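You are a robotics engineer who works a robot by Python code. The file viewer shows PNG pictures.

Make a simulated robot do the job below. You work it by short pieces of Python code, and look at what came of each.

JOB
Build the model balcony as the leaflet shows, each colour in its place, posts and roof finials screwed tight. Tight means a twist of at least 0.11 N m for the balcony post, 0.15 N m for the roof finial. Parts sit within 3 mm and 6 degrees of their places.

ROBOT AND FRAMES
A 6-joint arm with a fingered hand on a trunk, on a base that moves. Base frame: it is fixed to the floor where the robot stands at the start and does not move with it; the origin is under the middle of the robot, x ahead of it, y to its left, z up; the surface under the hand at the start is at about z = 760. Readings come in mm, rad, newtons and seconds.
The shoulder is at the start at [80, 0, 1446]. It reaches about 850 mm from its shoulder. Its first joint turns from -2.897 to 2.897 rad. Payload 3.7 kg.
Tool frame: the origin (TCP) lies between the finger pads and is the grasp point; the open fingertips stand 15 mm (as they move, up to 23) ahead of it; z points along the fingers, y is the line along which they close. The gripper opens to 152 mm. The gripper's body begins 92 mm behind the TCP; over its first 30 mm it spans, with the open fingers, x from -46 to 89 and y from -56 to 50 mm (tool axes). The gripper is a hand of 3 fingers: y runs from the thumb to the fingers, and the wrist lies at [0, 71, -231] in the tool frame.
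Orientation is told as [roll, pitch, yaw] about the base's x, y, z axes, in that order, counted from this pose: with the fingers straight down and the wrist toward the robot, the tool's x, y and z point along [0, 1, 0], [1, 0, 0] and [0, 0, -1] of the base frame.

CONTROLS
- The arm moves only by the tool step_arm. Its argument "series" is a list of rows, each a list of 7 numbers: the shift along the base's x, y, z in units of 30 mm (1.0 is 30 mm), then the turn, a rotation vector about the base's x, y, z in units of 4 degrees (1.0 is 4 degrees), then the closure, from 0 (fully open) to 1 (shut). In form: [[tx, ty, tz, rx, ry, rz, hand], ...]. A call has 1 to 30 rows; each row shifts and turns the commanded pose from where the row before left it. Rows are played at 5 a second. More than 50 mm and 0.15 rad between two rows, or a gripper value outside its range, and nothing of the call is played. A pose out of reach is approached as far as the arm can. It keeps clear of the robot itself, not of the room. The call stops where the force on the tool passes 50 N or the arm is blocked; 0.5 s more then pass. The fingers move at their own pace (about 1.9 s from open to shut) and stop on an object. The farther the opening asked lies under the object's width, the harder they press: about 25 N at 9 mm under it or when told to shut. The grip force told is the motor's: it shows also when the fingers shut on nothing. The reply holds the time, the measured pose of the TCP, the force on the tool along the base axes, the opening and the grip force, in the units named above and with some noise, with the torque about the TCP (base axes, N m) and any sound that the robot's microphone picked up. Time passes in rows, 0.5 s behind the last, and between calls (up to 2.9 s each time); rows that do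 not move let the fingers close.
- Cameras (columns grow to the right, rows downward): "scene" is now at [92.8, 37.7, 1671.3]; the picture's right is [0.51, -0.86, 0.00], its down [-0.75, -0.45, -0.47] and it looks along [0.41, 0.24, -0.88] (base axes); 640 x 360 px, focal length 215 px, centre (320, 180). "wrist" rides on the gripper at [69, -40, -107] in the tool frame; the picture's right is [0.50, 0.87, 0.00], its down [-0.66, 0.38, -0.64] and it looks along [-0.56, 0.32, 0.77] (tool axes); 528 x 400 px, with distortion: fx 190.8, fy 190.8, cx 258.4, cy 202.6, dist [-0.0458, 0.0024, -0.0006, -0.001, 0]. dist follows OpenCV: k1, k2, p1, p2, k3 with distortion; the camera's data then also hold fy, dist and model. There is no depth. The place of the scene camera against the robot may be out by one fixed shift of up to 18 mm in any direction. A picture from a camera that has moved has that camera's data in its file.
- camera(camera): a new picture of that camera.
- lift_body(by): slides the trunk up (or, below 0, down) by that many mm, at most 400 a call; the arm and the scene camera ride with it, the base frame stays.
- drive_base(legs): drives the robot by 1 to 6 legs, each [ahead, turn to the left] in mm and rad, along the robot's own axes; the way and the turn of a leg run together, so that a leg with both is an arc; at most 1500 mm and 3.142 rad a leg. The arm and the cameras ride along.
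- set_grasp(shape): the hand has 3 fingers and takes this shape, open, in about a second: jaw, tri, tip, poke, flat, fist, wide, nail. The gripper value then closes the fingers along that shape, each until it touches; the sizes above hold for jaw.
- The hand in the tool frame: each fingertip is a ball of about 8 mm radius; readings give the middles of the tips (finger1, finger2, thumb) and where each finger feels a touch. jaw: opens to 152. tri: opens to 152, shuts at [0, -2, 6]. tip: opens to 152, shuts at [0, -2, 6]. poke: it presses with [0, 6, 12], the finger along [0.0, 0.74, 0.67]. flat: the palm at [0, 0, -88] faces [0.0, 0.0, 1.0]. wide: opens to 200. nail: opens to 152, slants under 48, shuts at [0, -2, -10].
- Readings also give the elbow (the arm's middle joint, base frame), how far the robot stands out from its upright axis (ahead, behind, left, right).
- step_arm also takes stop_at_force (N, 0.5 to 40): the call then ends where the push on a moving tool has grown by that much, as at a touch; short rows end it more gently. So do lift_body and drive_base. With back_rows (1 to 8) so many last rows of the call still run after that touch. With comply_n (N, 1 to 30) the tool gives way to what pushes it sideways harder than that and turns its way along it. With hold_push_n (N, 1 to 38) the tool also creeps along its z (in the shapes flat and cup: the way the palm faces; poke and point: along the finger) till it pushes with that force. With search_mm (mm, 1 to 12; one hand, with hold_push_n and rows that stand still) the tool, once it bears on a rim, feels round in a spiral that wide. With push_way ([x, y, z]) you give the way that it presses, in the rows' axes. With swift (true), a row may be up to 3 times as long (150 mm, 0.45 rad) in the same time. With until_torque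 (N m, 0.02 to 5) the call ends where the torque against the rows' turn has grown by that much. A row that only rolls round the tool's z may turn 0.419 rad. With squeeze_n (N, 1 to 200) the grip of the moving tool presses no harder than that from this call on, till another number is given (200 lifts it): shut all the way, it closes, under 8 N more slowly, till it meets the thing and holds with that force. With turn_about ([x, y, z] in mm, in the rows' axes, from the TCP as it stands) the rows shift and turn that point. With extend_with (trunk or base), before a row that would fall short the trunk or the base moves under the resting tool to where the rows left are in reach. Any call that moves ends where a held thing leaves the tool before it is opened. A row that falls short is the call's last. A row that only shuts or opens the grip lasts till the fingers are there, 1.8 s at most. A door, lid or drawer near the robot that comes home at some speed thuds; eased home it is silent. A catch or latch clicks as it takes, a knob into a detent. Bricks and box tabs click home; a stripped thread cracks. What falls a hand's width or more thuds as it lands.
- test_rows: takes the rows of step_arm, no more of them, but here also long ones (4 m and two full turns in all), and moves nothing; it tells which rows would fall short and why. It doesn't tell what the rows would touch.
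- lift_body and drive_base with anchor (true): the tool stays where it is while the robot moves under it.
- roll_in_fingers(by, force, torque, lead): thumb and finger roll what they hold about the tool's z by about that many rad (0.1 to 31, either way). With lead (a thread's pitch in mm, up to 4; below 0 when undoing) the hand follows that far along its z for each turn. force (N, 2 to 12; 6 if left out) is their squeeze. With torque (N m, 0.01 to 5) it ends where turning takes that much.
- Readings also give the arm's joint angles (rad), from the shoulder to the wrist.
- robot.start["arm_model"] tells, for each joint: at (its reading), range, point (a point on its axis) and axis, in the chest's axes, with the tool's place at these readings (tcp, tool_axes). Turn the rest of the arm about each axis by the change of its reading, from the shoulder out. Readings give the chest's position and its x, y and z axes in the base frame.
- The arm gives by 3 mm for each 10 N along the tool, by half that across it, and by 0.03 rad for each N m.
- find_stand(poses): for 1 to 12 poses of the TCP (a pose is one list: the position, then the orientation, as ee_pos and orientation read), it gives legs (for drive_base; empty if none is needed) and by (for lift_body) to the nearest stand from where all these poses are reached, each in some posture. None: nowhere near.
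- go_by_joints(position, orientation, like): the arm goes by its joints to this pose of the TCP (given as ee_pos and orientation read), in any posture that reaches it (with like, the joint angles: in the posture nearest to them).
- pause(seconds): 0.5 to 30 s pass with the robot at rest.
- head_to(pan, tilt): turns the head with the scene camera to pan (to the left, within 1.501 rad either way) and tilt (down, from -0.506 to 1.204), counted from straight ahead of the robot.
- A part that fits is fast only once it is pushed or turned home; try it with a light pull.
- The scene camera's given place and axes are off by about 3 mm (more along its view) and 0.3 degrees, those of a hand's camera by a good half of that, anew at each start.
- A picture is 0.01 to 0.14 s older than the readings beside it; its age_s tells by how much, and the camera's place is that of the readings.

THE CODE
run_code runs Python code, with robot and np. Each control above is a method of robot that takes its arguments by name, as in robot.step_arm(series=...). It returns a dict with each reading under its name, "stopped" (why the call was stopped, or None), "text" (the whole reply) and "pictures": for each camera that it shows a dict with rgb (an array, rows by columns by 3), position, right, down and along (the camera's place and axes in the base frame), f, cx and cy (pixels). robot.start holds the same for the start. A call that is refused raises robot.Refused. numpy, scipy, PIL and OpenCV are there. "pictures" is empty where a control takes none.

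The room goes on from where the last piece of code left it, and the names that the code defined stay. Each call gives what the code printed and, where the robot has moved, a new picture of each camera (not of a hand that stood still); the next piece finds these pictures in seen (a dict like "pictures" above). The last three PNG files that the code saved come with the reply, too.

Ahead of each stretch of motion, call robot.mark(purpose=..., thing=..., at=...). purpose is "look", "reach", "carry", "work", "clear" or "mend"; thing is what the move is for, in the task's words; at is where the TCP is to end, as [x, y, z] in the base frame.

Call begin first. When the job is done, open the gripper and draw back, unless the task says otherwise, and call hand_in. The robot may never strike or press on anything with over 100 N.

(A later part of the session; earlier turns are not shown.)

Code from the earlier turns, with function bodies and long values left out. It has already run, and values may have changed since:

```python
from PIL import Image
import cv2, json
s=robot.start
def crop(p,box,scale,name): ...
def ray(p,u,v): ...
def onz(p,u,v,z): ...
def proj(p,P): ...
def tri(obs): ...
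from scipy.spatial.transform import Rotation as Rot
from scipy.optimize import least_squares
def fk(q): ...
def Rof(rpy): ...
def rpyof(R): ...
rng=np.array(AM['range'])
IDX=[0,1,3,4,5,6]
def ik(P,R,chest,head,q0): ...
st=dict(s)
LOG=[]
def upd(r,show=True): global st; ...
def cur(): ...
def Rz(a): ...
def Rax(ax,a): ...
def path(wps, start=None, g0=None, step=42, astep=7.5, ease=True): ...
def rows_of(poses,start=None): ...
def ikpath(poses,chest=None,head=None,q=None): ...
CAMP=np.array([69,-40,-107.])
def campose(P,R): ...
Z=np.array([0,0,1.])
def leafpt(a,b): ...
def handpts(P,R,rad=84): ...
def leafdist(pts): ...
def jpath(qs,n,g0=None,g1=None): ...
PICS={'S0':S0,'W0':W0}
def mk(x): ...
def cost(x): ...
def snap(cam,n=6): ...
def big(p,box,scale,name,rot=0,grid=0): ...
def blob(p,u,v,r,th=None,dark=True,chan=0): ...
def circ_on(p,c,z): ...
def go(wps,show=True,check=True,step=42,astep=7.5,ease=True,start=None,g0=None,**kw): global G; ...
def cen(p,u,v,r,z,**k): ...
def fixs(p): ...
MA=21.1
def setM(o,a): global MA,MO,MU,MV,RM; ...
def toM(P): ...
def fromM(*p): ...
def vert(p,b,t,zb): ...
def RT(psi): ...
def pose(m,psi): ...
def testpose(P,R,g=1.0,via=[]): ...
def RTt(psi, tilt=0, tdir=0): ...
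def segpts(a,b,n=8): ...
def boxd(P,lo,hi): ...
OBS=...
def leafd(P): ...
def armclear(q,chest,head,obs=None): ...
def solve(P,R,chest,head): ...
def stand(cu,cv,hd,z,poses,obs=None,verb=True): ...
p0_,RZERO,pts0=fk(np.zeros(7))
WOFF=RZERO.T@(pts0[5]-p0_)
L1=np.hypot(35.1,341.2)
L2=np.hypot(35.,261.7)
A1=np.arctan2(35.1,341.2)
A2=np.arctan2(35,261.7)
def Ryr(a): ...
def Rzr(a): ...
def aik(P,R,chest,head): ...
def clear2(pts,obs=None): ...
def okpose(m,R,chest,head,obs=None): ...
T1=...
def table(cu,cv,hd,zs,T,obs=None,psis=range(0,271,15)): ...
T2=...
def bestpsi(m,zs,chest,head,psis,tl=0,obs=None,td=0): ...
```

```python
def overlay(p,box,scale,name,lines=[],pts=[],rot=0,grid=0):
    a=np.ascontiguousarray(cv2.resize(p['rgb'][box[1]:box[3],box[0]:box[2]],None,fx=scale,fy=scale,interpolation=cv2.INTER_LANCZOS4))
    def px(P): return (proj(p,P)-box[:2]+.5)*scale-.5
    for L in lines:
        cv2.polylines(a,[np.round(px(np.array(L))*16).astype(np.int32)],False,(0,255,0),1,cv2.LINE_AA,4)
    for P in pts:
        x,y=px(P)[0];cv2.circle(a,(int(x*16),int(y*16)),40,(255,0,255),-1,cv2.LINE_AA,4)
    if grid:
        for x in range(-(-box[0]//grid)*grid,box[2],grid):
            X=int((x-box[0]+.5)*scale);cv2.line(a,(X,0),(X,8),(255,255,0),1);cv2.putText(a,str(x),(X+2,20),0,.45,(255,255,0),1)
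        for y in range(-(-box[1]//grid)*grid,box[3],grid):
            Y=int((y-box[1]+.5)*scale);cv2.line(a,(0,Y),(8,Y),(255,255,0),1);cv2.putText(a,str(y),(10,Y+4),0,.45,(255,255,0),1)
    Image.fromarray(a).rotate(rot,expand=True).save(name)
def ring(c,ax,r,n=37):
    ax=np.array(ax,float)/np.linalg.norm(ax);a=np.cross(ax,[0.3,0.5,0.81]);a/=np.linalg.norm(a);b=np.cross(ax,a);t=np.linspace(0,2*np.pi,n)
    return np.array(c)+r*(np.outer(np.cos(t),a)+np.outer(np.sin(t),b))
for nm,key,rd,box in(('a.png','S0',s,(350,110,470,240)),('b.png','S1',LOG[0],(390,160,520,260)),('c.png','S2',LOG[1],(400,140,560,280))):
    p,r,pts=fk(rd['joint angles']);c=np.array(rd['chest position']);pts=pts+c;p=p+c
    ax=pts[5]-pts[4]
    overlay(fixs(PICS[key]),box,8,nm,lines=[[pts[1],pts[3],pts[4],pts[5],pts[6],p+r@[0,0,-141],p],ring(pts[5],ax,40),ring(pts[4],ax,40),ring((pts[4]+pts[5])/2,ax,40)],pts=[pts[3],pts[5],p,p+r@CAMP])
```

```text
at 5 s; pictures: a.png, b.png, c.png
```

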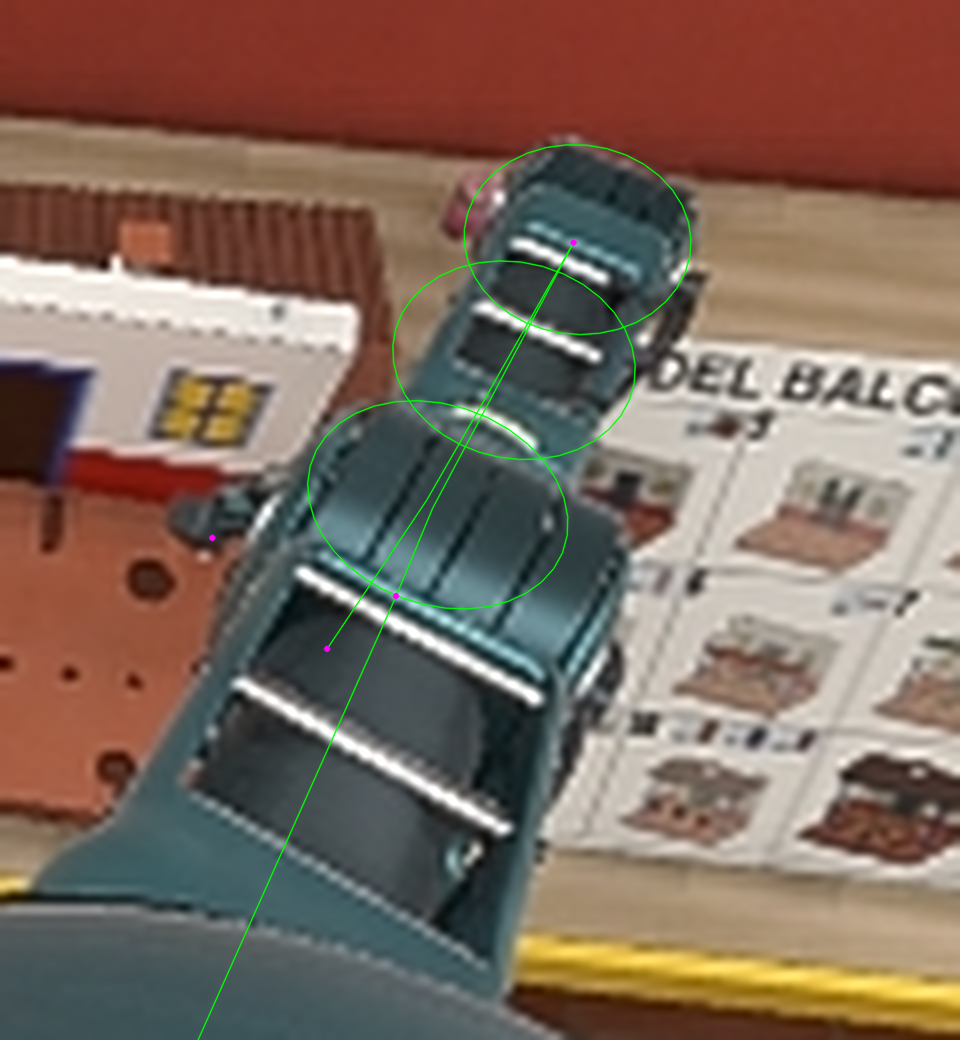

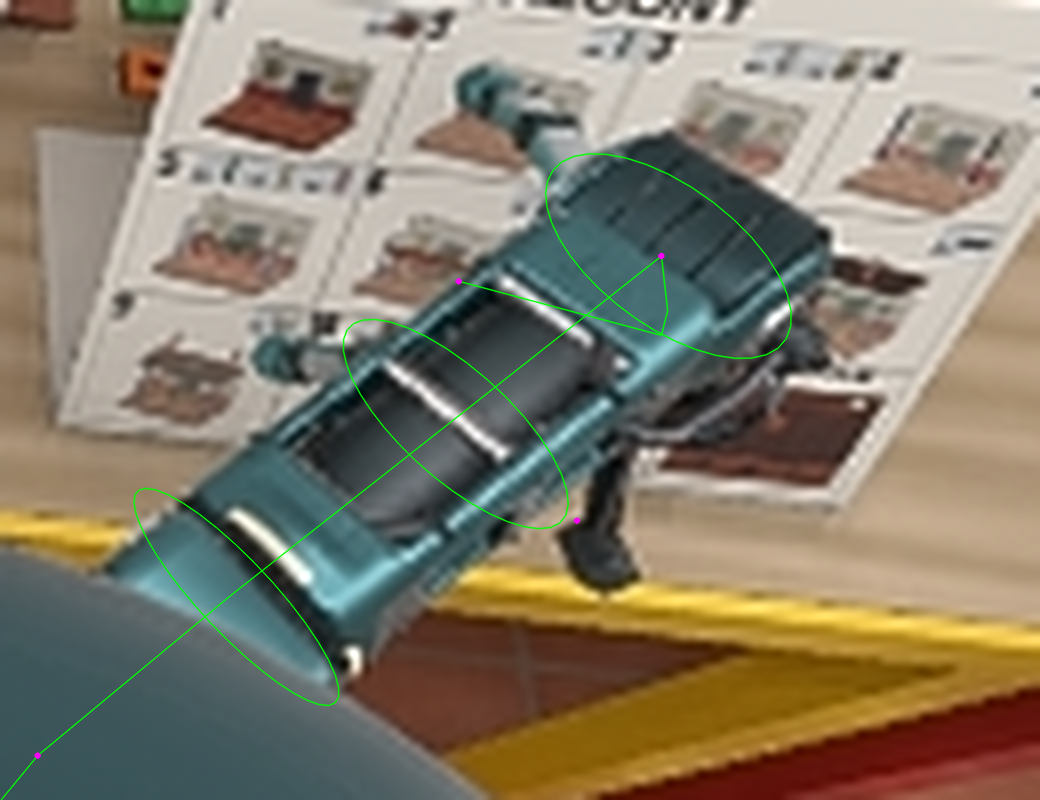

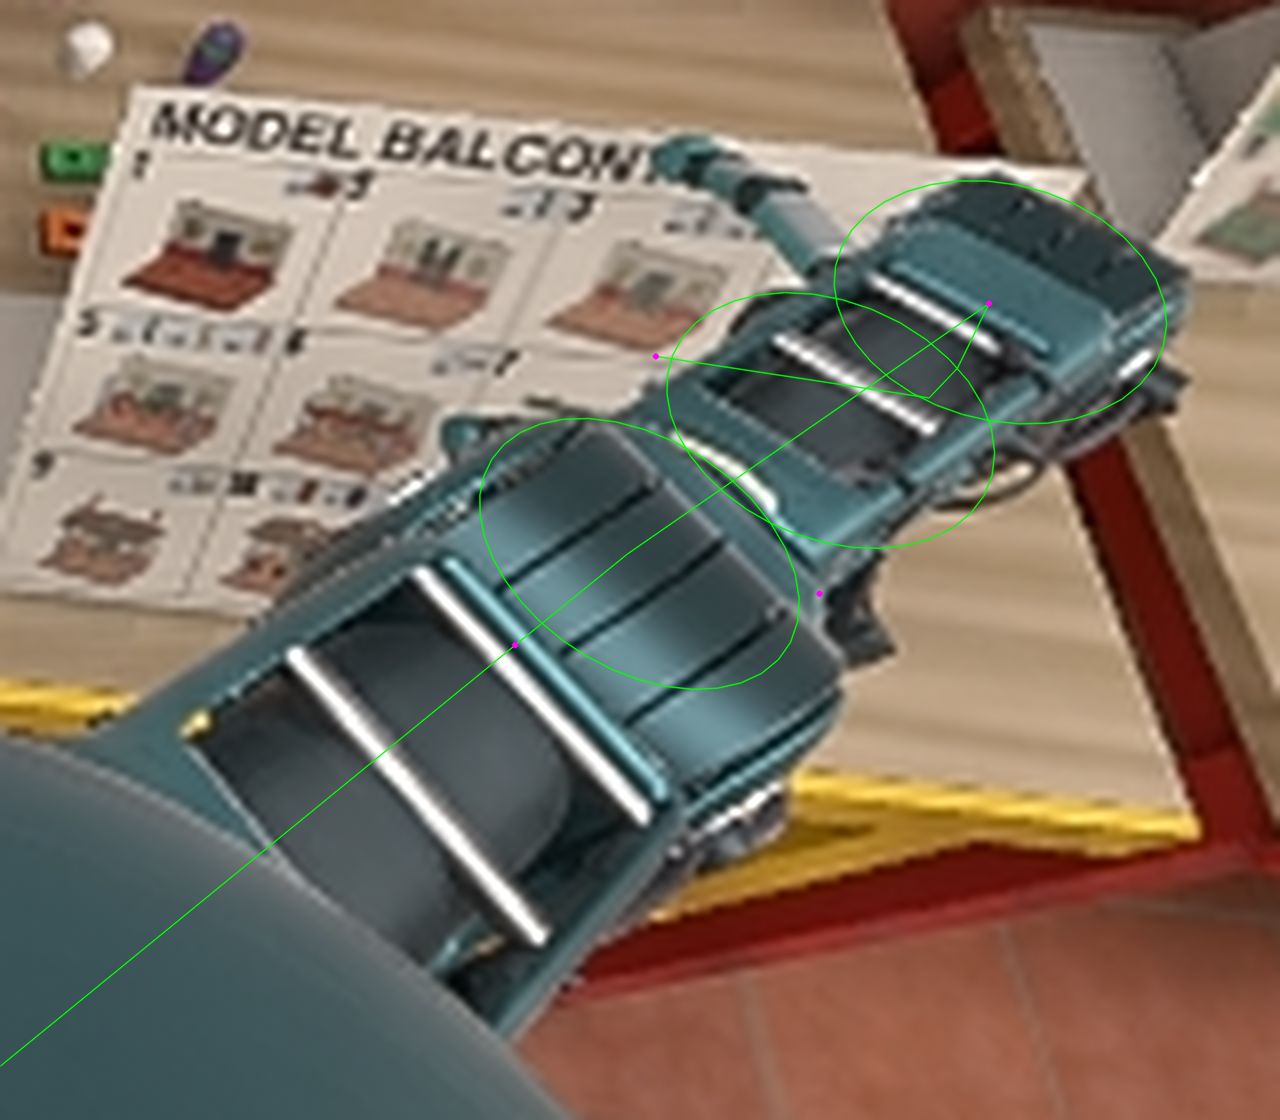

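```python
def clear2(pts,obs=None):
    sh,el,w,h=pts;best=(1e9,'')
    for a,b,rad in((sh,el,58),(el,w,43),(w,h,42)):
        P=segpts(a,b,16);Pm=toM(P)
        for k,v in (obs or OBS).items():
            d=boxd(Pm,*v).min()-rad
            if d<best[0]:best=(round(d),k)
        d=leafd(P).min()-rad
        if d<best[0]:best=(round(d),'leaf')
    return best
T={'s1':((126,322),880,930,0),'s1t':((126,322),880,930,8),'s1hi':((126,322),1000,1000,8),'s2':((205,331),880,930,0),'s2t':((205,331),880,930,8),'s2hi':((205,331),1000,1000,8),'sL':((84,36),880,930,8),'sR':((84,-36),880,930,8),'post1':T1['post1'],'post2':T1['post2'],'pL':T1['pL'],'pR':T1['pR'],'g2':T1['g2'],'churn':T1['churn'],'churn12':T1['churn12'],'sack':T1['sack']}
for c in[(-315,40,11.7),(-335,60,20),(-350,75,30)]:table(*c,(1320,1350,1380,1410,1445,1475),T,psis=range(0,271,6))
```

```text
stand -315 40 11.7 leg 308 (1320, 1350, 1380, 1410, 1445, 1475)
  s1      144..270  132..270  126..270  120..270  102..270  108..270 
  s1t     138..270  132..270  120..270  114..270  102..270  84..270  
  s1hi    150..270  144..270  138..270  132..270  126..270  114..270 
  s2      120..270  108..270  114..270  126..270  144..270  162..258 
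  s2t     114..270  108..270  96..270   108..270  132..270  150..270 
  s2hi    132..270  126..270  120..270  108..270  96..270   0..270   
  sL      114..240  108..246  96..258   90..264   78..270   72..270  
  sR      102..228  90..234   84..246   78..252   66..258   60..270  
  post1   168..270  156..270  150..270  144..270  132..270  126..270 
  post2   150..270  156..258  168..246  192..222  -         -        
  pL      -         156..246  144..258  132..264  120..270  114..270 
  pR      102..174  90..192   78..204   72..210   60..222   54..228  
  g2      150..258  162..240  210..210  -         -         -        
  churn   180..204  -         -         -         -         -        
  churn12 138..258  156..234  -         -         -         -        
  sack    114..264  132..246  150..228  -         -         -        
stand -335 60 20 leg 305 (1320, 1350, 1380, 1410, 1445, 1475)
  s1      138..270  132..270  120..270  114..270  96..270   102..270 
  s1t     132..270  126..270  114..270  108..270  96..270   78..270  
  s1hi    144..270  138..270  132..270  126..270  120..270  108..270 
  s2      114..270  102..270  114..270  126..270  144..270  162..252 
  s2t     108..270  102..270  90..270   108..270  126..270  144..270 
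  s2hi    126..270  120..270  114..270  102..270  90..270   72..270  
  sL      108..240  96..246   90..252   84..258   72..270   66..270  
  sR      96..228   84..234   78..246   72..252   60..258   48..270  
  post1   162..264  156..270  144..270  138..270  126..270  120..270 
  post2   150..258  162..246  174..234  -         -         -        
  pL      -         144..240  132..252  120..258  114..270  108..270 
  pR      96..180   84..198   72..204   66..216   54..222   48..234  
  g2      156..240  174..222  -         -         -         -        
  churn   -         -         -         -         -         -        
  churn12 150..234  198..198  -         -         -         -        
  sack    126..246  144..228  -         -         -         -        
stand -350 75 30 leg 304 (1320, 1350, 1380, 1410, 1445, 1475)
  s1      132..270  126..270  114..270  108..270  90..270   102..270 
  s1t     126..270  120..270  114..270  102..270  90..270   78..270  
  s1hi    144..264  132..270  126..270  120..270  114..270  102..270 
  s2      102..270  102..270  114..270  126..270  144..264  168..240 
  s2t     102..270  96..270   90..270   108..270  126..270  150..270 
  s2hi    120..270  114..270  108..270  96..270   78..270   78..270  
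  sL      102..234  90..246   84..252   78..258   66..270   54..270  
  sR      90..228   78..234   72..246   66..252   54..258   42..270  
  post1   162..264  150..270  138..270  132..270  120..270  114..270 
  post2   156..246  168..234  186..216  -         -         -        
  pL      156..216  138..234  126..246  114..252  108..264  96..270  
  pR      84..192   78..198   66..210   60..216   48..228   42..234  
  g2      168..222  -         -         -         -         -        
  churn   -         -         -         -         -         -        
  churn12 174..204  -         -         -         -         -        
  sack    144..222  168..198  -         -         -         -
at 5 s; pictures: none, as the robot has not moved
```

```python
C1=fromM(-315,40,0);H1=np.radians(MA+11.7)
Pf=fromM(118,322,995);Rf=RTt(126,12,6)
Pd=Rzr(-H1)@(Pf-C1);Rd=Rzr(-H1)@Rf
print(Pd,toM(Pd),aik(Pd,Rd,np.array(st['chest position']),0.)[:2])
wps=[(fromM(-25,-330,1030),RTt(72,32),0.25),(fromM(-25,-130,1020),RTt(82,24),0.55),(Pd,Rd,0.72)]
pp=path(wps)
for p,r,g in pp:
    q,m,pts=aik(p,r,np.array(st['chest position']),0.);print(toM(p),round(m,2),clear2(pts),round(leafdist(handpts(p,r,84-76*g))),round(boxd(toM(handpts(p,r,84-76*g)),*OBS['wall']).min()))
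print(robot.test_rows(series=rows_of(pp))['text'])
```

```text
[481.2 188.3 995. ] [ -6.2  59.1 995. ] (array([-0.7,  0.4,  0. ,  1.6, -0.9, -1.9, -1.6]), np.float64(0.12053202726675027))
[   1.4 -432.3 1007.9] 0.41 (194, 'leaf') 50 258
[ -11.1 -394.8 1019.9] 0.76 (208, 'leaf') 67 242
[ -20.6 -356.8 1028.1] 0.68 (218, 'leaf') 79 218
[ -26.3 -318.5 1029.9] 0.62 (220, 'leaf') 84 189
[ -28.9 -279.1 1029. ] 0.55 (218, 'leaf') 84 161
[ -29.4 -238.8 1027.2] 0.49 (213, 'leaf') 83 138
[ -28.4 -198.  1024.8] 0.44 (212, 'leaf') 92 124
[ -26.5 -157.4 1022. ] 0.39 (217, 'leaf') 112 121
[ -24.3 -117.3 1019. ] 0.33 (227, 'leaf') 125 119
[ -21.5  -77.6 1015.1] 0.28 (235, 'wall') 149 116
[ -18.   -37.8 1010.2] 0.22 (225, 'wall') 179 112
[ -13.8    1.8 1004.4] 0.17 (215, 'wall') 213 108
[ -8.8  41.4 998. ] 0.13 (203, 'wall') 249 104
[ -6.2  59.1 995. ] 0.12 (197, 'wall') 266 102
every row is in reach
fingertips at the last pose, as now bent (base frame): [[400.0, 197.0, 972.0], [531.0, 257.0, 998.0], [516.0, 112.0, 999.0]]
at 5 s; pictures: scene, wrist
```

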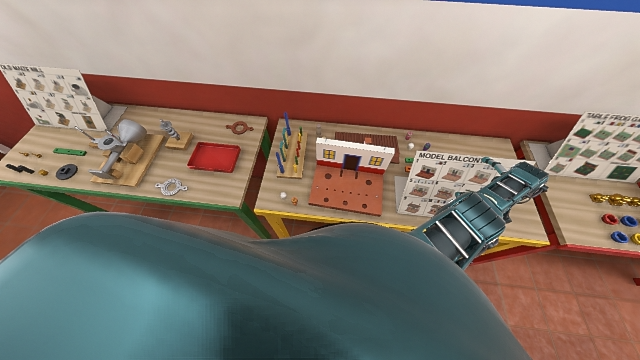

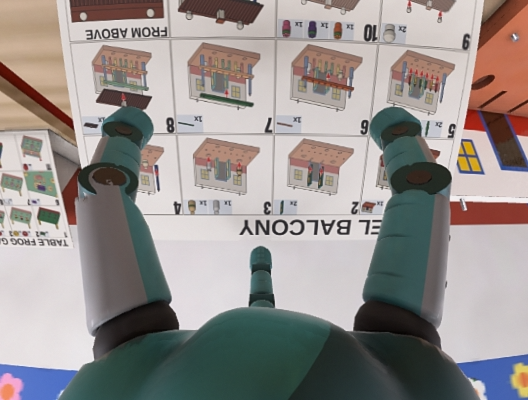

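```python
robot.mark(purpose='reach',thing='door shutter',at=Pd.tolist())
r=upd(robot.set_grasp(shape='tip'));print(r['fingertips'])
r=go(wps);print(r['text'])
PICS['W3']=snap('wrist');PICS['S3']=snap('scene');ST={'W3':dict(st)}
big(PICS['W3'],(0,0,528,400),2.7,'a.png',grid=20)
```

```text
t 5.7 pos [678.8, -282.4, 1001.2] rpy [-29.7 -15.8  89.7] F [-0.7, 0.4, -1.0] T [0.0, 0.01, 0.0] w 152.0 gf 0.0 stop: None
[[72.5, 41.6, 6.3], [-73.3, 41.7, 5.5], [0.0, -83.7, 5.3]]
t 9.0 pos [481.4, 187.1, 996.7] rpy [-10.5   6.2 113.6] F [0.4, -0.4, 0.4] T [0.03, 0.01, 0.01] w 41.8 gf 0.2 stop: None
time_s: 9.0
ee_pos: [481.4, 187.1, 996.7]
orientation: [-0.184, 0.108, 1.983]
force: [0.4, -0.4, 0.4]
ft_torque: [0.03, 0.01, 0.01]
gripper_width: 41.8
grasp_force: 0.2
shape: tip
fingertips: [[25.1, 14.9, 7.3], [-25.1, 14.3, 5.9], [-0.3, -29.6, 5.9]]
joint angles: [-0.67, 0.384, 0.0, 1.592, -0.88, -1.89, -1.585]
elbow: [207.3, 100.2, 1140.6]
joints allow a turn about the tool's z of: [0.175, -1.396]
trunk travel left (down, up): [-806.0, 34.0]
robot x, y, heading: [-2.4, -1.7, 0.002]
stands out: [522.0, 268.0, 319.0, 304.0]
chest position: [-0.9, 0.1, 1445.3]
chest axes: [[1.0, 0.0, -0.0001], [0.0, 1.0, -0.0002], [0.0001, 0.0002, 1.0]]
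head pan, tilt: [0.541, 1.077]
at 9 s; pictures: scene, wrist, a.png
```

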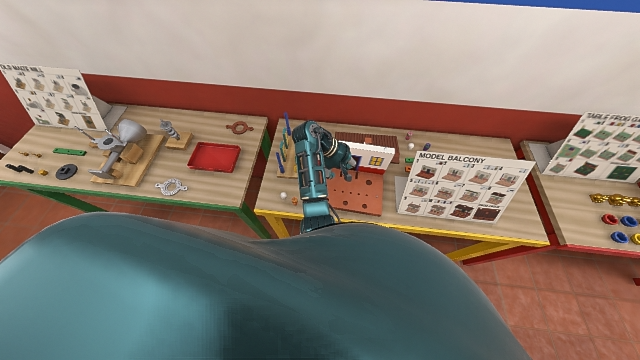

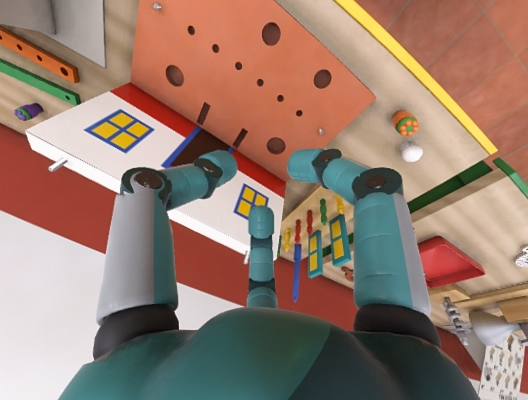

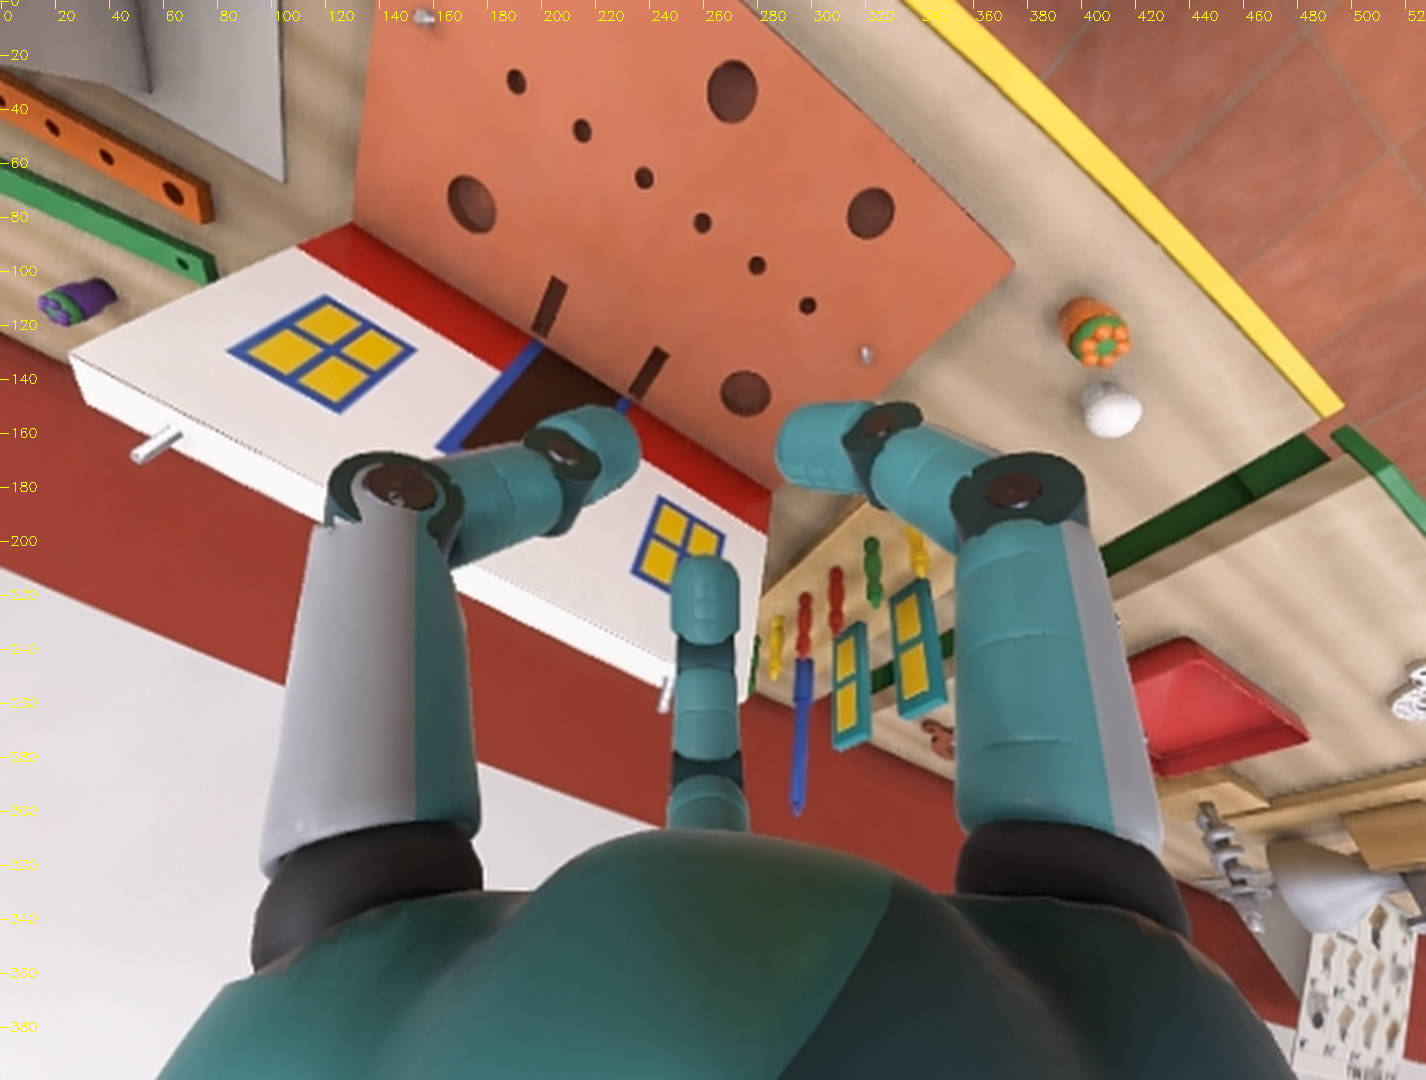

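```python
CT=campose(np.zeros(3),np.eye(3))
def onfinger(u,v,ang,off):
    c=np.array([np.cos(np.radians(ang)),np.sin(np.radians(ang)),0]);n=np.array([-c[1],c[0],0])
    if n@CAMP<0:n=-n
    o,d=ray(CT,u,v);X=o+d*(off-o@n)/(d@n);return np.round([X@c,X[2]],1)
print('w42 f1 mid',onfinger(375.5,181,30,9.5),'dist',onfinger(326,157,30,8),'base',onfinger(390,305,30,12),'th',onfinger(148,181,270,9.5),onfinger(208.5,167,270,8),onfinger(135,305,270,12))
print('open f1 mid',onfinger(418,177,30,9.5),'dist',onfinger(398,130,30,8),'th',onfinger(109,176,270,9.5),onfinger(124,130,270,8))
W3=PICS['W3']
def ell(p,u,v,r,z=787.5):
    c=cen(p,u,v,r,z);return proj(p,c)[0]
OB={'W0':dict(b6=(300,63,10),b5=(311,18,11),potR=(250,46,19),bigR=(357,80,20)),
'W1':dict(b6=(454,81,8),b5=(476,84,8),b4=(496,87,7),b3=(515,90,7),potR=(503,41,19),bigL=(502,125,16)),
'W3':dict(b6=(191,30,8),b5=(215,48,8),b4=(238,65,7),b3=(260,82,7),b2=(280,97,7),b1=(299,112,7),potM=(271,33,16),potL=(322,78,14),bigR=(174,75,15),bigL=(276,145,12))}
OBS2={k:{n:ell(PICS[k],*t) for n,t in d.items()} for k,d in OB.items()}
for n,t in OB['W3'].items(): print(n,toM(cen(W3,*t,787.5)))
print('slots',[toM(onz(W3,u,v,787.5)) for u,v in[(204.5,101.3),(209.5,105),(201.5,124.3),(196.3,121),(243,127.5),(247.5,130.5),(237.3,147.5),(232.7,144.5)]])
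```

```text
w42 f1 mid [ 59.6 -43.9] dist [48.1 -9.3] base [ 43.6 -89. ] th [ 57.7 -42.6] [ 37.6 -11.4] [ 42.  -88.6]
open f1 mid [ 71.7 -50.3] dist [ 83.5 -14.8] th [ 69.6 -48.1] [ 82.1 -13.2]
b6 [ -0.6 -89.5 787.5]
b5 [ -0.7 -53.5 787.5]
b4 [ -0.6 -17.6 787.5]
b3 [ -0.5  18.2 787.5]
b2 [ -0.6  54.1 787.5]
b1 [ -0.6  89.8 787.5]
potM [-53.5   0.5 787.5]
potL [-53.3  85.1 787.5]
bigR [ 66.4 -94.9 787.5]
bigL [ 66.5  94.6 787.5]
slots [array([ 73.4, -40.8, 787.5]), array([ 73.8, -31.7, 787.5]), array([113.3, -31.5, 787.5]), array([113.4, -41.4, 787.5]), array([ 73.2,  31.4, 787.5]), array([ 73. ,  40.4, 787.5]), array([113.2,  41.4, 787.5]), array([113.2,  31.6, 787.5])]
at 9 s; pictures: none, as the robot has not moved
```

```python
def chk(cu,cv,hd,z,poses,obs=None):
    chest=fromM(cu,cv,z);head=np.radians(MA+hd);out=[]
    for n,(m,R) in poses.items():
        q,mg,pts=aik(fromM(m),R,chest,head)
        if q is None: out.append('%s:OUT(%.2f)'%(n,mg));continue
        out.append('%s:%.2f/e%d/c%d'%(n,mg,(Rzr(head).T@(pts[1]-chest))[0],clear2(pts,obs)[0]))
    print((cu,cv,hd,z),'leg',round(np.hypot(cu+135,cv-290)),*out)
PS={'s1':((129,322,884),RTt(96,40,6)),'s1h':((110,320,960),RTt(96,40,6)),'s2':((208,331,884),RTt(96,40,6)),'s2h':((190,331,980),RTt(96,40,6)),'mid':((20,200,960),RTt(93,40)),'L':((86,40,880),RTt(90,40)),'Lh':((70,40,930),RTt(90,40)),'R':((86,-32,880),RTt(90,40)),'Rh':((70,-32,930),RTt(90,40))}
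for c in[(-315,40,11.7),(-360,45,13),(-390,48,13),(-390,75,25),(-420,52,15)]:
    for z in(1400,1445,1475): chk(*c,z,PS)
```

```text
(-315, 40, 11.7, 1400) leg 308 s1:0.21/e165/c39 s1h:0.01/e157/c117 s2:0.39/e223/c40 s2h:0.14/e211/c130 mid:-0.15/e71/c183 L:0.56/e0/c101 Lh:0.34/e-13/c134 R:0.54/e-4/c101 Rh:0.33/e-17/c134
(-315, 40, 11.7, 1445) leg 308 s1:0.32/e170/c39 s1h:0.10/e153/c117 s2:0.36/e236/c40 s2h:0.23/e207/c130 mid:-0.06/e65/c183 L:0.74/e4/c101 Lh:0.51/e-15/c134 R:0.73/e1/c101 Rh:0.49/e-19/c134
(-315, 40, 11.7, 1475) leg 308 s1:0.41/e178/c39 s1h:0.17/e153/c117 s2:0.01/e261/c40 s2h:0.30/e207/c130 mid:0.00/e64/c183 L:0.83/e12/c101 Lh:0.63/e-12/c134 R:0.83/e8/c101 Rh:0.61/e-16/c134
(-360, 45, 13, 1400) leg 333 s1:0.32/e192/c39 s1h:0.12/e182/c117 s2:0.45/e260/c40 s2h:0.24/e241/c130 mid:-0.01/e83/c183 L:0.66/e40/c101 Lh:0.44/e29/c134 R:0.65/e39/c101 Rh:0.43/e28/c134
(-360, 45, 13, 1445) leg 333 s1:0.43/e200/c39 s1h:0.21/e178/c117 s2:0.01/e288/c40 s2h:0.33/e239/c130 mid:0.08/e75/c183 L:0.82/e45/c101 Lh:0.60/e25/c134 R:0.83/e43/c101 Rh:0.59/e24/c134
(-360, 45, 13, 1475) leg 333 s1:0.41/e212/c39 s1h:0.27/e178/c117 s2:OUT(-0.13) s2h:0.40/e240/c130 mid:0.14/e74/c183 L:0.89/e52/c101 Lh:0.72/e26/c134 R:0.96/e50/c101 Rh:0.71/e26/c134
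(-390, 48, 13, 1400) leg 352 s1:0.38/e212/c39 s1h:0.18/e199/c117 s2:0.24/e290/c40 s2h:0.31/e262/c130 mid:0.07/e96/c183 L:0.73/e69/c101 Lh:0.51/e58/c134 R:0.73/e67/c101 Rh:0.50/e57/c134
(-390, 48, 13, 1445) leg 352 s1:0.50/e223/c39 s1h:0.27/e196/c117 s2:OUT(-0.11) s2h:0.41/e261/c130 mid:0.16/e89/c183 L:0.84/e73/c101 Lh:0.67/e54/c134 R:0.91/e71/c101 Rh:0.66/e53/c134
(-390, 48, 13, 1475) leg 352 s1:0.25/e239/c39 s1h:0.34/e197/c117 s2:OUT(-0.21) s2h:0.48/e264/c130 mid:0.22/e87/c183 L:0.91/e80/c101 Lh:0.79/e55/c134 R:1.04/e78/c101 Rh:0.78/e54/c134
(-390, 75, 25, 1400) leg 334 s1:0.42/e206/c39 s1h:0.22/e196/c117 s2:0.47/e282/c40 s2h:0.34/e263/c130 mid:0.17/e74/c183 L:0.74/e72/c101 Lh:0.51/e61/c134 R:0.76/e80/c101 Rh:0.54/e72/c134
(-390, 75, 25, 1445) leg 334 s1:0.53/e215/c39 s1h:0.32/e190/c117 s2:0.07/e311/c40 s2h:0.43/e259/c130 mid:0.27/e65/c183 L:0.92/e75/c101 Lh:0.67/e57/c134 R:0.95/e83/c101 Rh:0.70/e68/c134
(-390, 75, 25, 1475) leg 334 s1:0.47/e228/c39 s1h:0.38/e190/c117 s2:OUT(-0.12) s2h:0.50/e261/c130 mid:0.33/e63/c183 L:1.05/e82/c101 Lh:0.79/e58/c134 R:1.05/e88/c101 Rh:0.82/e69/c134
(-420, 52, 15, 1400) leg 371 s1:0.46/e237/c39 s1h:0.25/e220/c117 s2:OUT(-0.06) s2h:0.38/e286/c130 mid:0.15/e112/c183 L:0.76/e98/c101 Lh:0.59/e87/c134 R:0.82/e97/c101 Rh:0.59/e86/c134
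(-420, 52, 15, 1445) leg 371 s1:0.36/e251/c39 s1h:0.34/e218/c117 s2:OUT(-0.19) s2h:0.49/e288/c130 mid:0.24/e104/c183 L:0.88/e102/c101 Lh:0.74/e83/c134 R:1.00/e100/c101 Rh:0.75/e82/c134
(-420, 52, 15, 1475) leg 371 s1:0.00/e279/c39 s1h:0.41/e220/c117 s2:OUT(-0.28) s2h:0.34/e294/c130 mid:0.30/e102/c183 L:0.95/e110/c101 Lh:0.82/e84/c134 R:0.99/e107/c101 Rh:0.87/e83/c134
at 9 s; pictures: none, as the robot has not moved
```

```python
Ct=fromM(-345,44,0);ch=np.array(st['chest position']);d=(Ct-ch)[:2];a=np.arctan2(d[1],d[0]);L=np.linalg.norm(d)*a/np.sin(a)
print(L,2*a)
robot.mark(purpose='reach',thing='door shutter',at=(Ct+Rzr(2*a)@cur()[0]).tolist())
r=upd(robot.drive_base(legs=[[float(L),float(2*a)]]));print(r['text'])
PICS['W4']=snap('wrist');PICS['S4']=snap('scene')
big(PICS['W4'],(0,0,528,400),2.7,'a.png',grid=20)
```

```text
181.87586917592967 0.5904343257543946
t 11.5 pos [467.8, 476.9, 995.6] rpy [-10.5   5.9 147.5] F [-0.5, 0.2, 0.1] T [0.03, 0.0, -0.01] w 42.7 gf 0.2 stop: None
time_s: 11.5
ee_pos: [467.8, 476.9, 995.6]
orientation: [-0.183, 0.103, 2.574]
force: [-0.5, 0.2, 0.1]
ft_torque: [0.03, 0.0, -0.01]
gripper_width: 42.7
grasp_force: 0.2
shape: tip
fingertips: [[25.1, 14.9, 7.3], [-26.5, 15.2, 6.2], [-0.3, -29.6, 5.9]]
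joint angles: [-0.668, 0.384, 0.0, 1.592, -0.876, -1.887, -1.585]
elbow: [285.2, 251.0, 1141.6]
trunk travel left (down, up): [-806.0, 34.0]
robot x, y, heading: [173.9, 48.3, 0.59]
stands out: [523.0, 268.0, 318.0, 304.0]
chest position: [172.9, 53.9, 1445.0]
chest axes: [[0.8303, 0.5573, -0.0008], [-0.5573, 0.8303, -0.0004], [0.0004, 0.0008, 1.0]]
head pan, tilt: [0.541, 1.077]
at 12 s; pictures: scene, wrist, a.png
```

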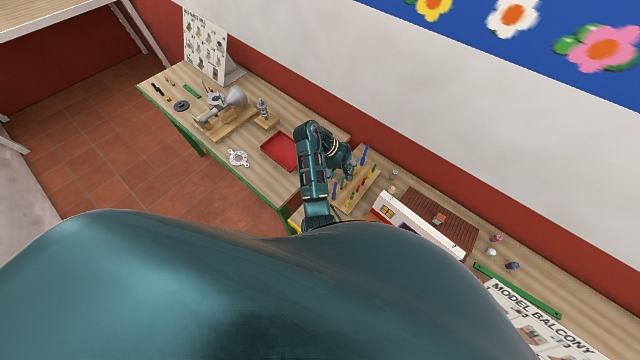

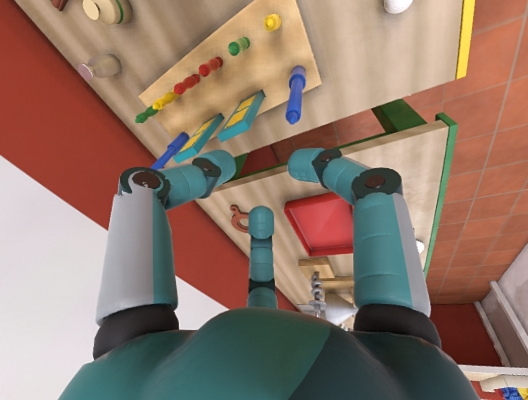

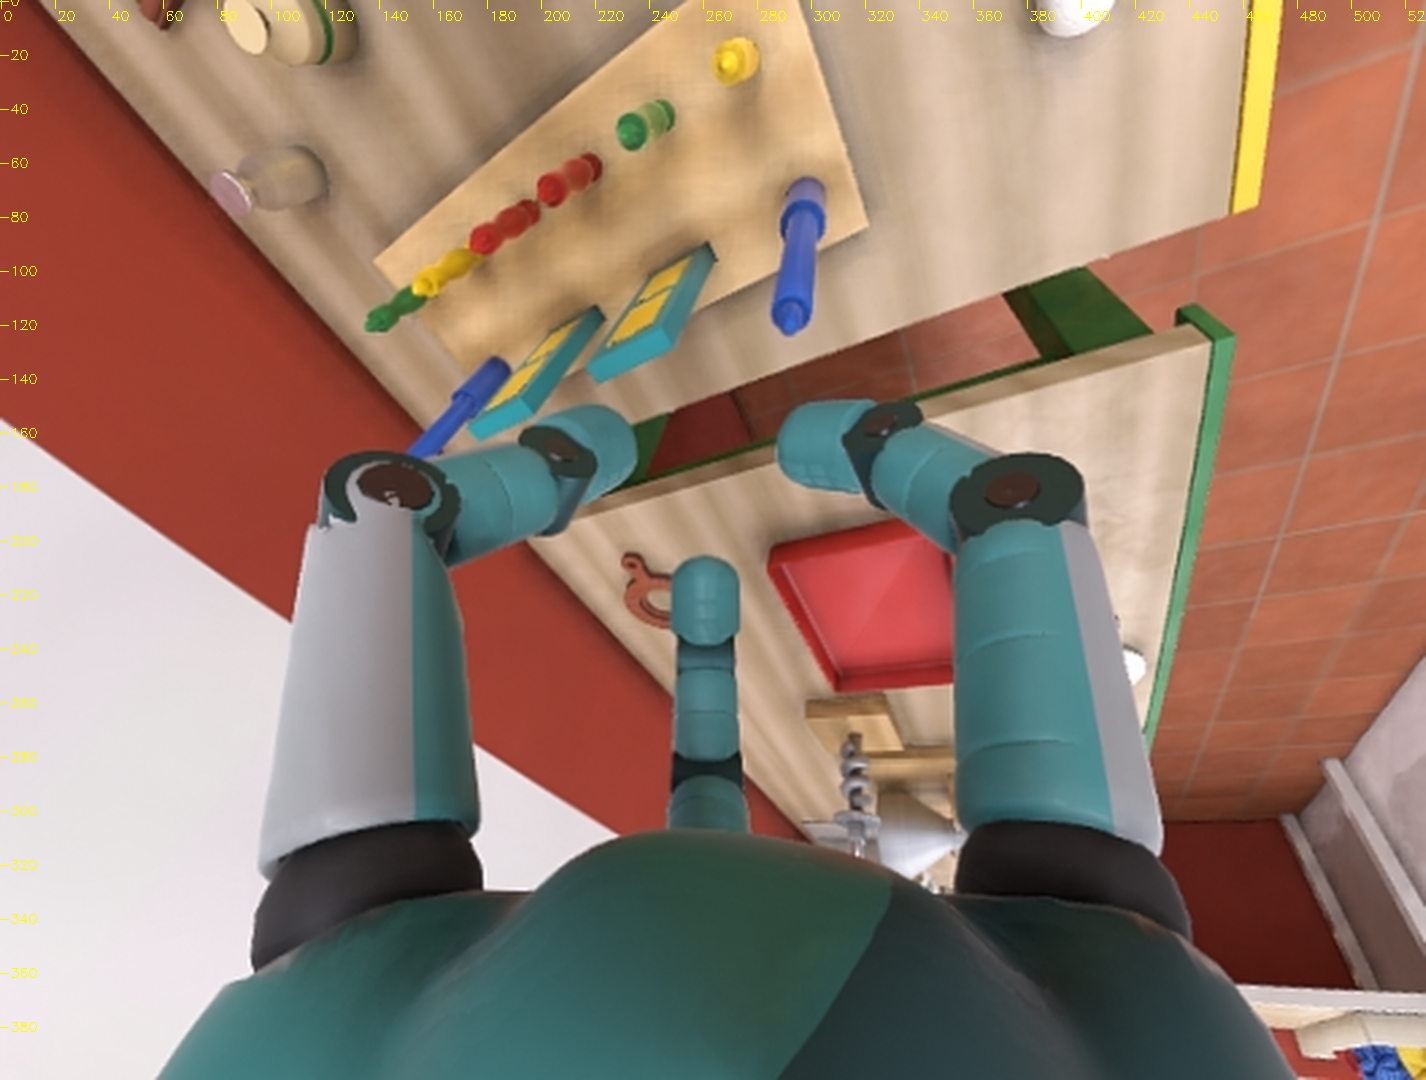

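```python
def CH():
    ax=np.array(st['chest axes']);return np.array(st['chest position']),float(np.arctan2(ax[0][1],ax[0][0]))
W4=PICS['W4']
big(W3,(270,185,360,310),10,'a.png',grid=5)
big(W4,(140,55,325,175),8,'b.png',grid=5)
```

```text
at 12 s; pictures: a.png, b.png
```

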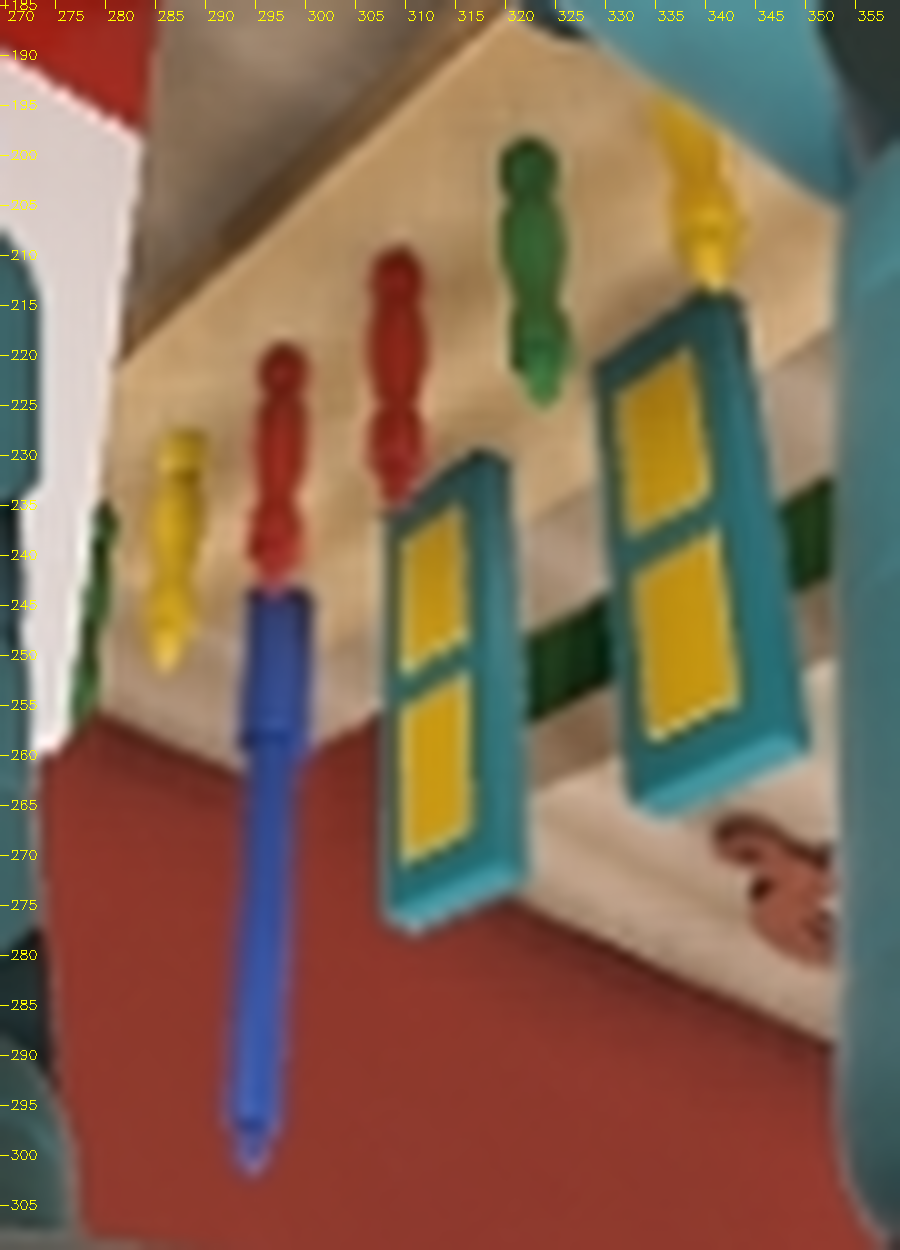

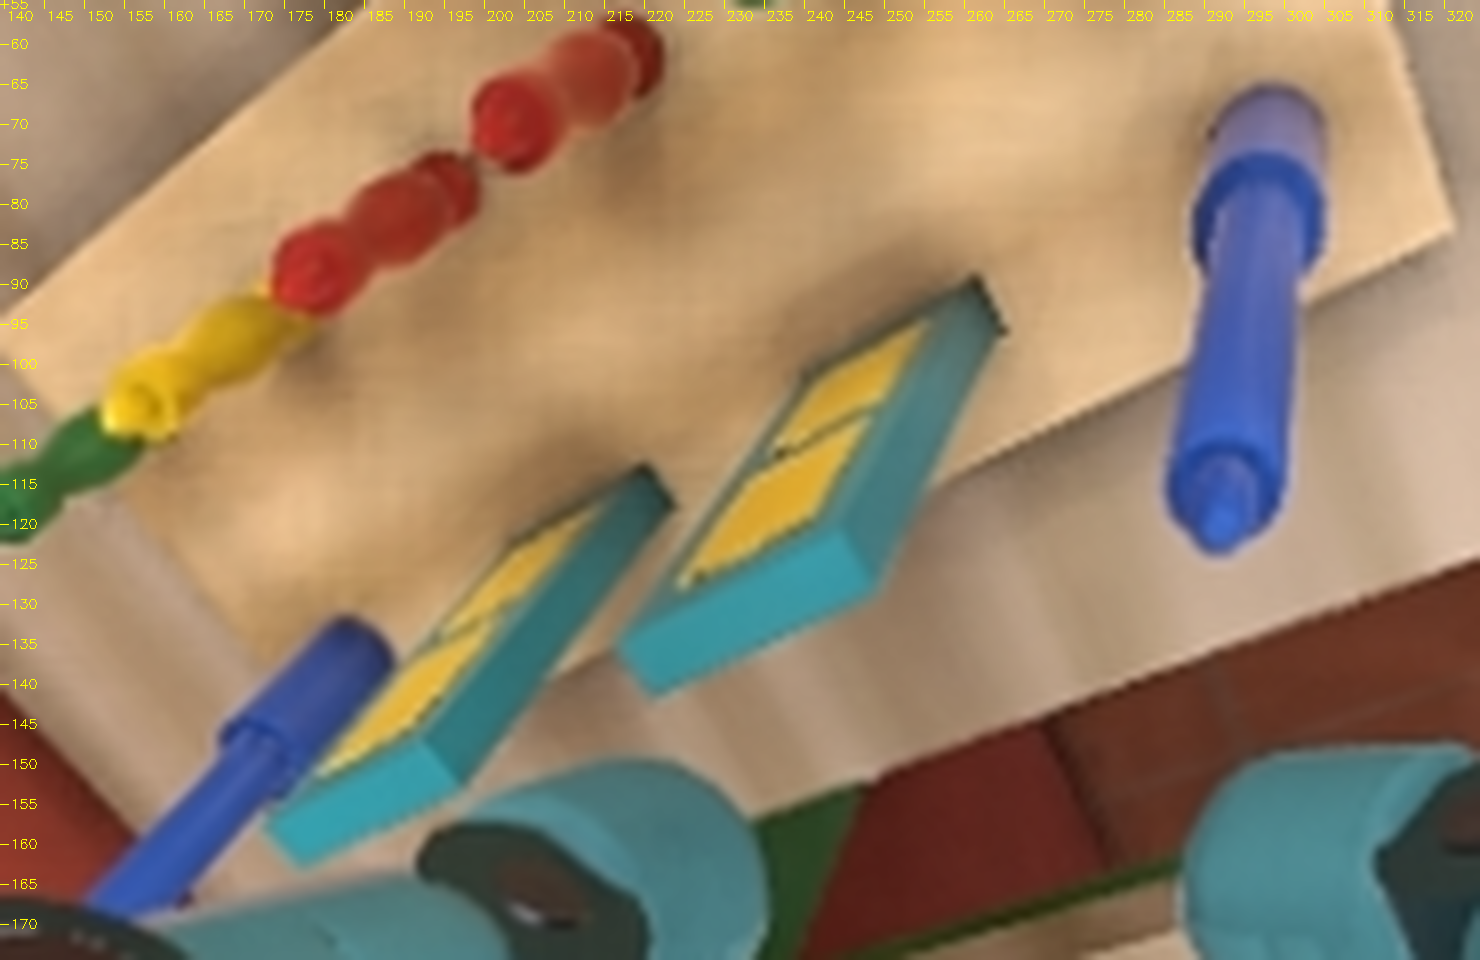

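```python
def dp(box,sc,X,Y): return np.array([box[0]+(X+.5)/sc-.5,box[1]+(Y+.5)/sc-.5])
a4=lambda X,Y:dp((140,55),8,X,Y);a3=lambda X,Y:dp((270,185),10,X,Y)
OBS2['W4']=dict(s1FR=a4(837,528),s1FL=a4(877,590),s1BL=a4(657,698),s1BR=a4(614,648),s1bFR=a4(975,280),s1bFL=a4(1003,328),s1bBR=a4(803,378),s2FR=a4(420,735),s2FL=a4(466,787),s2BL=a4(302,868),s2BR=a4(263,823),s2bFR=a4(645,465),s2bFL=a4(675,508),g1t=np.array([232.8,48.5]),r1t=a4(512,122),r2t=a4(315,272),y2t=a4(135,408))
OBS2['W3'].update(dict(s1FR=a3(785,733),s1FL=a3(810,752),s1BL=a3(660,818),s1BR=a3(632,797),s1bFR=a3(712,290),s1bFL=a3(738,300),s1bBR=a3(595,365),s2FR=a3(505,862),s2FL=a3(527,880),s2BL=a3(412,935),s2BR=a3(386,915),s2bFR=a3(485,448),s2bFL=a3(508,460),g1t=a3(543,395),r1t=a3(396,500),r2t=a3(274,585),y2t=a3(166,663)))
CAL=np.zeros(6)
def cal(p,c=None):
    c=CAL if c is None else c
    B=np.array([p['right'],p['down'],p['along']]).T;B2=B@Rot.from_rotvec(np.radians(c[3:])).as_matrix()
    q=dict(p);q['position']=p['position']+B@c[:3];q['right'],q['down'],q['along']=B2.T;return q
def bundle(OBS2,verb=True,sig=0.35):
    names=sorted({n for d in OBS2.values() for n in d if sum(n in e for e in OBS2.values())>1});keys=list(OBS2)
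    X0=np.array([tri([(PICS[k],*d[n]) for k,d in OBS2.items() if n in d])[0] for n in names])
    def f(x):
        c=x[:6];X=x[6+6*len(keys):].reshape(-1,3);r=[c[:3]/1.5,c[3:]/.17]
        for i,k in enumerate(keys):
            e=x[6+6*i:12+6*i];r+=[e[:3]/.25,e[3:]/.04];p=cal(cal(PICS[k],c),e);ns=[n for n in OBS2[k] if n in names]
            r.append(((proj(p,X[[names.index(n) for n in ns]])-np.array([OBS2[k][n] for n in ns]))/sig).ravel())
        return np.concatenate(r)
    o=least_squares(f,np.r_[np.zeros(6+6*len(keys)),X0.ravel()],loss='soft_l1')
    sd=np.sqrt(np.diag(np.linalg.inv(o.jac.T@o.jac)))[:6]
    if verb:print('cal',np.round(o.x[:6],2).tolist(),'sd',np.round(sd,2).tolist(),'rms',np.sqrt(np.mean(o.fun**2)),'per view',np.round(o.x[6:6+6*len(keys)].reshape(-1,6),2).tolist())
    return o.x[:6],dict(zip(names,o.x[6+6*len(keys):].reshape(-1,3)))
CAL,PT=bundle(OBS2)
for n,X in PT.items():print(n,toM(X))
```

```text
cal [-1.03, -0.43, 0.87, 0.02, -0.14, 0.07] sd [0.95, 1.12, 1.18, 0.15, 0.14, 0.12] rms 0.9041319362462158 per view [[-0.02, -0.02, -0.01, 0.0, -0.0, -0.0], [-0.02, 0.03, 0.04, -0.01, -0.01, 0.0], [0.02, -0.02, -0.01, 0.0, -0.0, 0.01], [0.0, -0.0, 0.0, 0.0, 0.01, -0.01]]
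b3 [  0.5  17.  786.9]
b4 [  0.2 -18.9 787. ]
b5 [  0.1 -54.7 787.1]
b6 [ -0.  -90.6 787.2]
bigL [ 67.6  93.3 786.6]
bigR [ 66.3 -95.8 788.3]
g1t [114.2 254.6 842.2]
potR [-52.9 -85.6 787.6]
r1t [156.3 258.5 844.2]
r2t [200.  262.8 843.8]
s1BL [159.1 331.5 886. ]
s1BR [161.5 322.6 884.7]
s1FL [118.1 327.  887. ]
s1FR [118.9 317.1 887.4]
s1bBR [160.3 320.9 769.5]
s1bFL [118.4 326.3 770.4]
s1bFR [118.9 316.  773.8]
s2BL [239.4 337.9 888.3]
s2BR [240.4 328.3 887.4]
s2FL [199.2 334.4 887.1]
s2FR [200.  323.7 887.6]
s2bFL [200.6 334.5 770. ]
s2bFR [200.1 323.6 772.9]
y2t [247.7 267.1 843.1]
at 12 s; pictures: none, as the robot has not moved
```

```python
W3c,W4c=cal(W3),cal(W4)
b1=onz(W4c,*a4(1272,140),772);b2=onz(W4c,*a4(350,660),772);print(toM(b1),toM(b2))
def zat(p,u,v,B):
    o,d=ray(p,u,v);s_=((B-o)[:2]@d[:2])/(d[:2]@d[:2]);X=o+s_*d;return round(X[2],1),round(np.linalg.norm((X-B)[:2]),1)
print('post2 tip',zat(W3c,*a3(253,1168),b2),'sh',zat(W3c,*a3(254,1125),b2),'collar',zat(W3c,*a3(274,742),b2),'post1 tip',zat(W4c,*a4(1220,528),b1),zat(W4c,*a4(1227,490),b1),zat(W4c,*a4(1259,215),b1))
def lathe(c,prof,ax=Z): return [ring(np.array(c)+np.array(ax)*h,ax,r) for h,r in prof]
def boxl(c,R,h):
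    import itertools
    Vs=[np.array(c)+R@(np.array(s_)*h) for s_ in itertools.product((-1,1),repeat=3)]
    return [[Vs[i],Vs[j]] for i in range(8) for j in range(i+1,8) if bin(i^j).count('1')==1]
L=[]
for b in(b1,b2): L+=lathe([b[0],b[1],0],[(772,10),(814,10),(814,7),(918,7),(930,2)])
for c in((139.2,324.2),(219.8,331.1)): L+=boxl(fromM(*c,829.5),Rz(MA+5.3),np.array([20,5,57.5]))
overlay(W4c,(140,55,325,175),8,'a.png',L);overlay(W3c,(270,185,360,310),10,'b.png',L)
```

```text
[ 60.9 314.2 772. ] [299.1 337.5 772. ]
post2 tip (np.float64(931.5), np.float64(4.5)) sh (np.float64(921.3), np.float64(4.1)) collar (np.float64(816.2), np.float64(3.3)) post1 tip (np.float64(940.8), np.float64(0.3)) (np.float64(931.2), np.float64(0.4)) (np.float64(823.4), np.float64(0.4))
at 12 s; pictures: a.png, b.png
```

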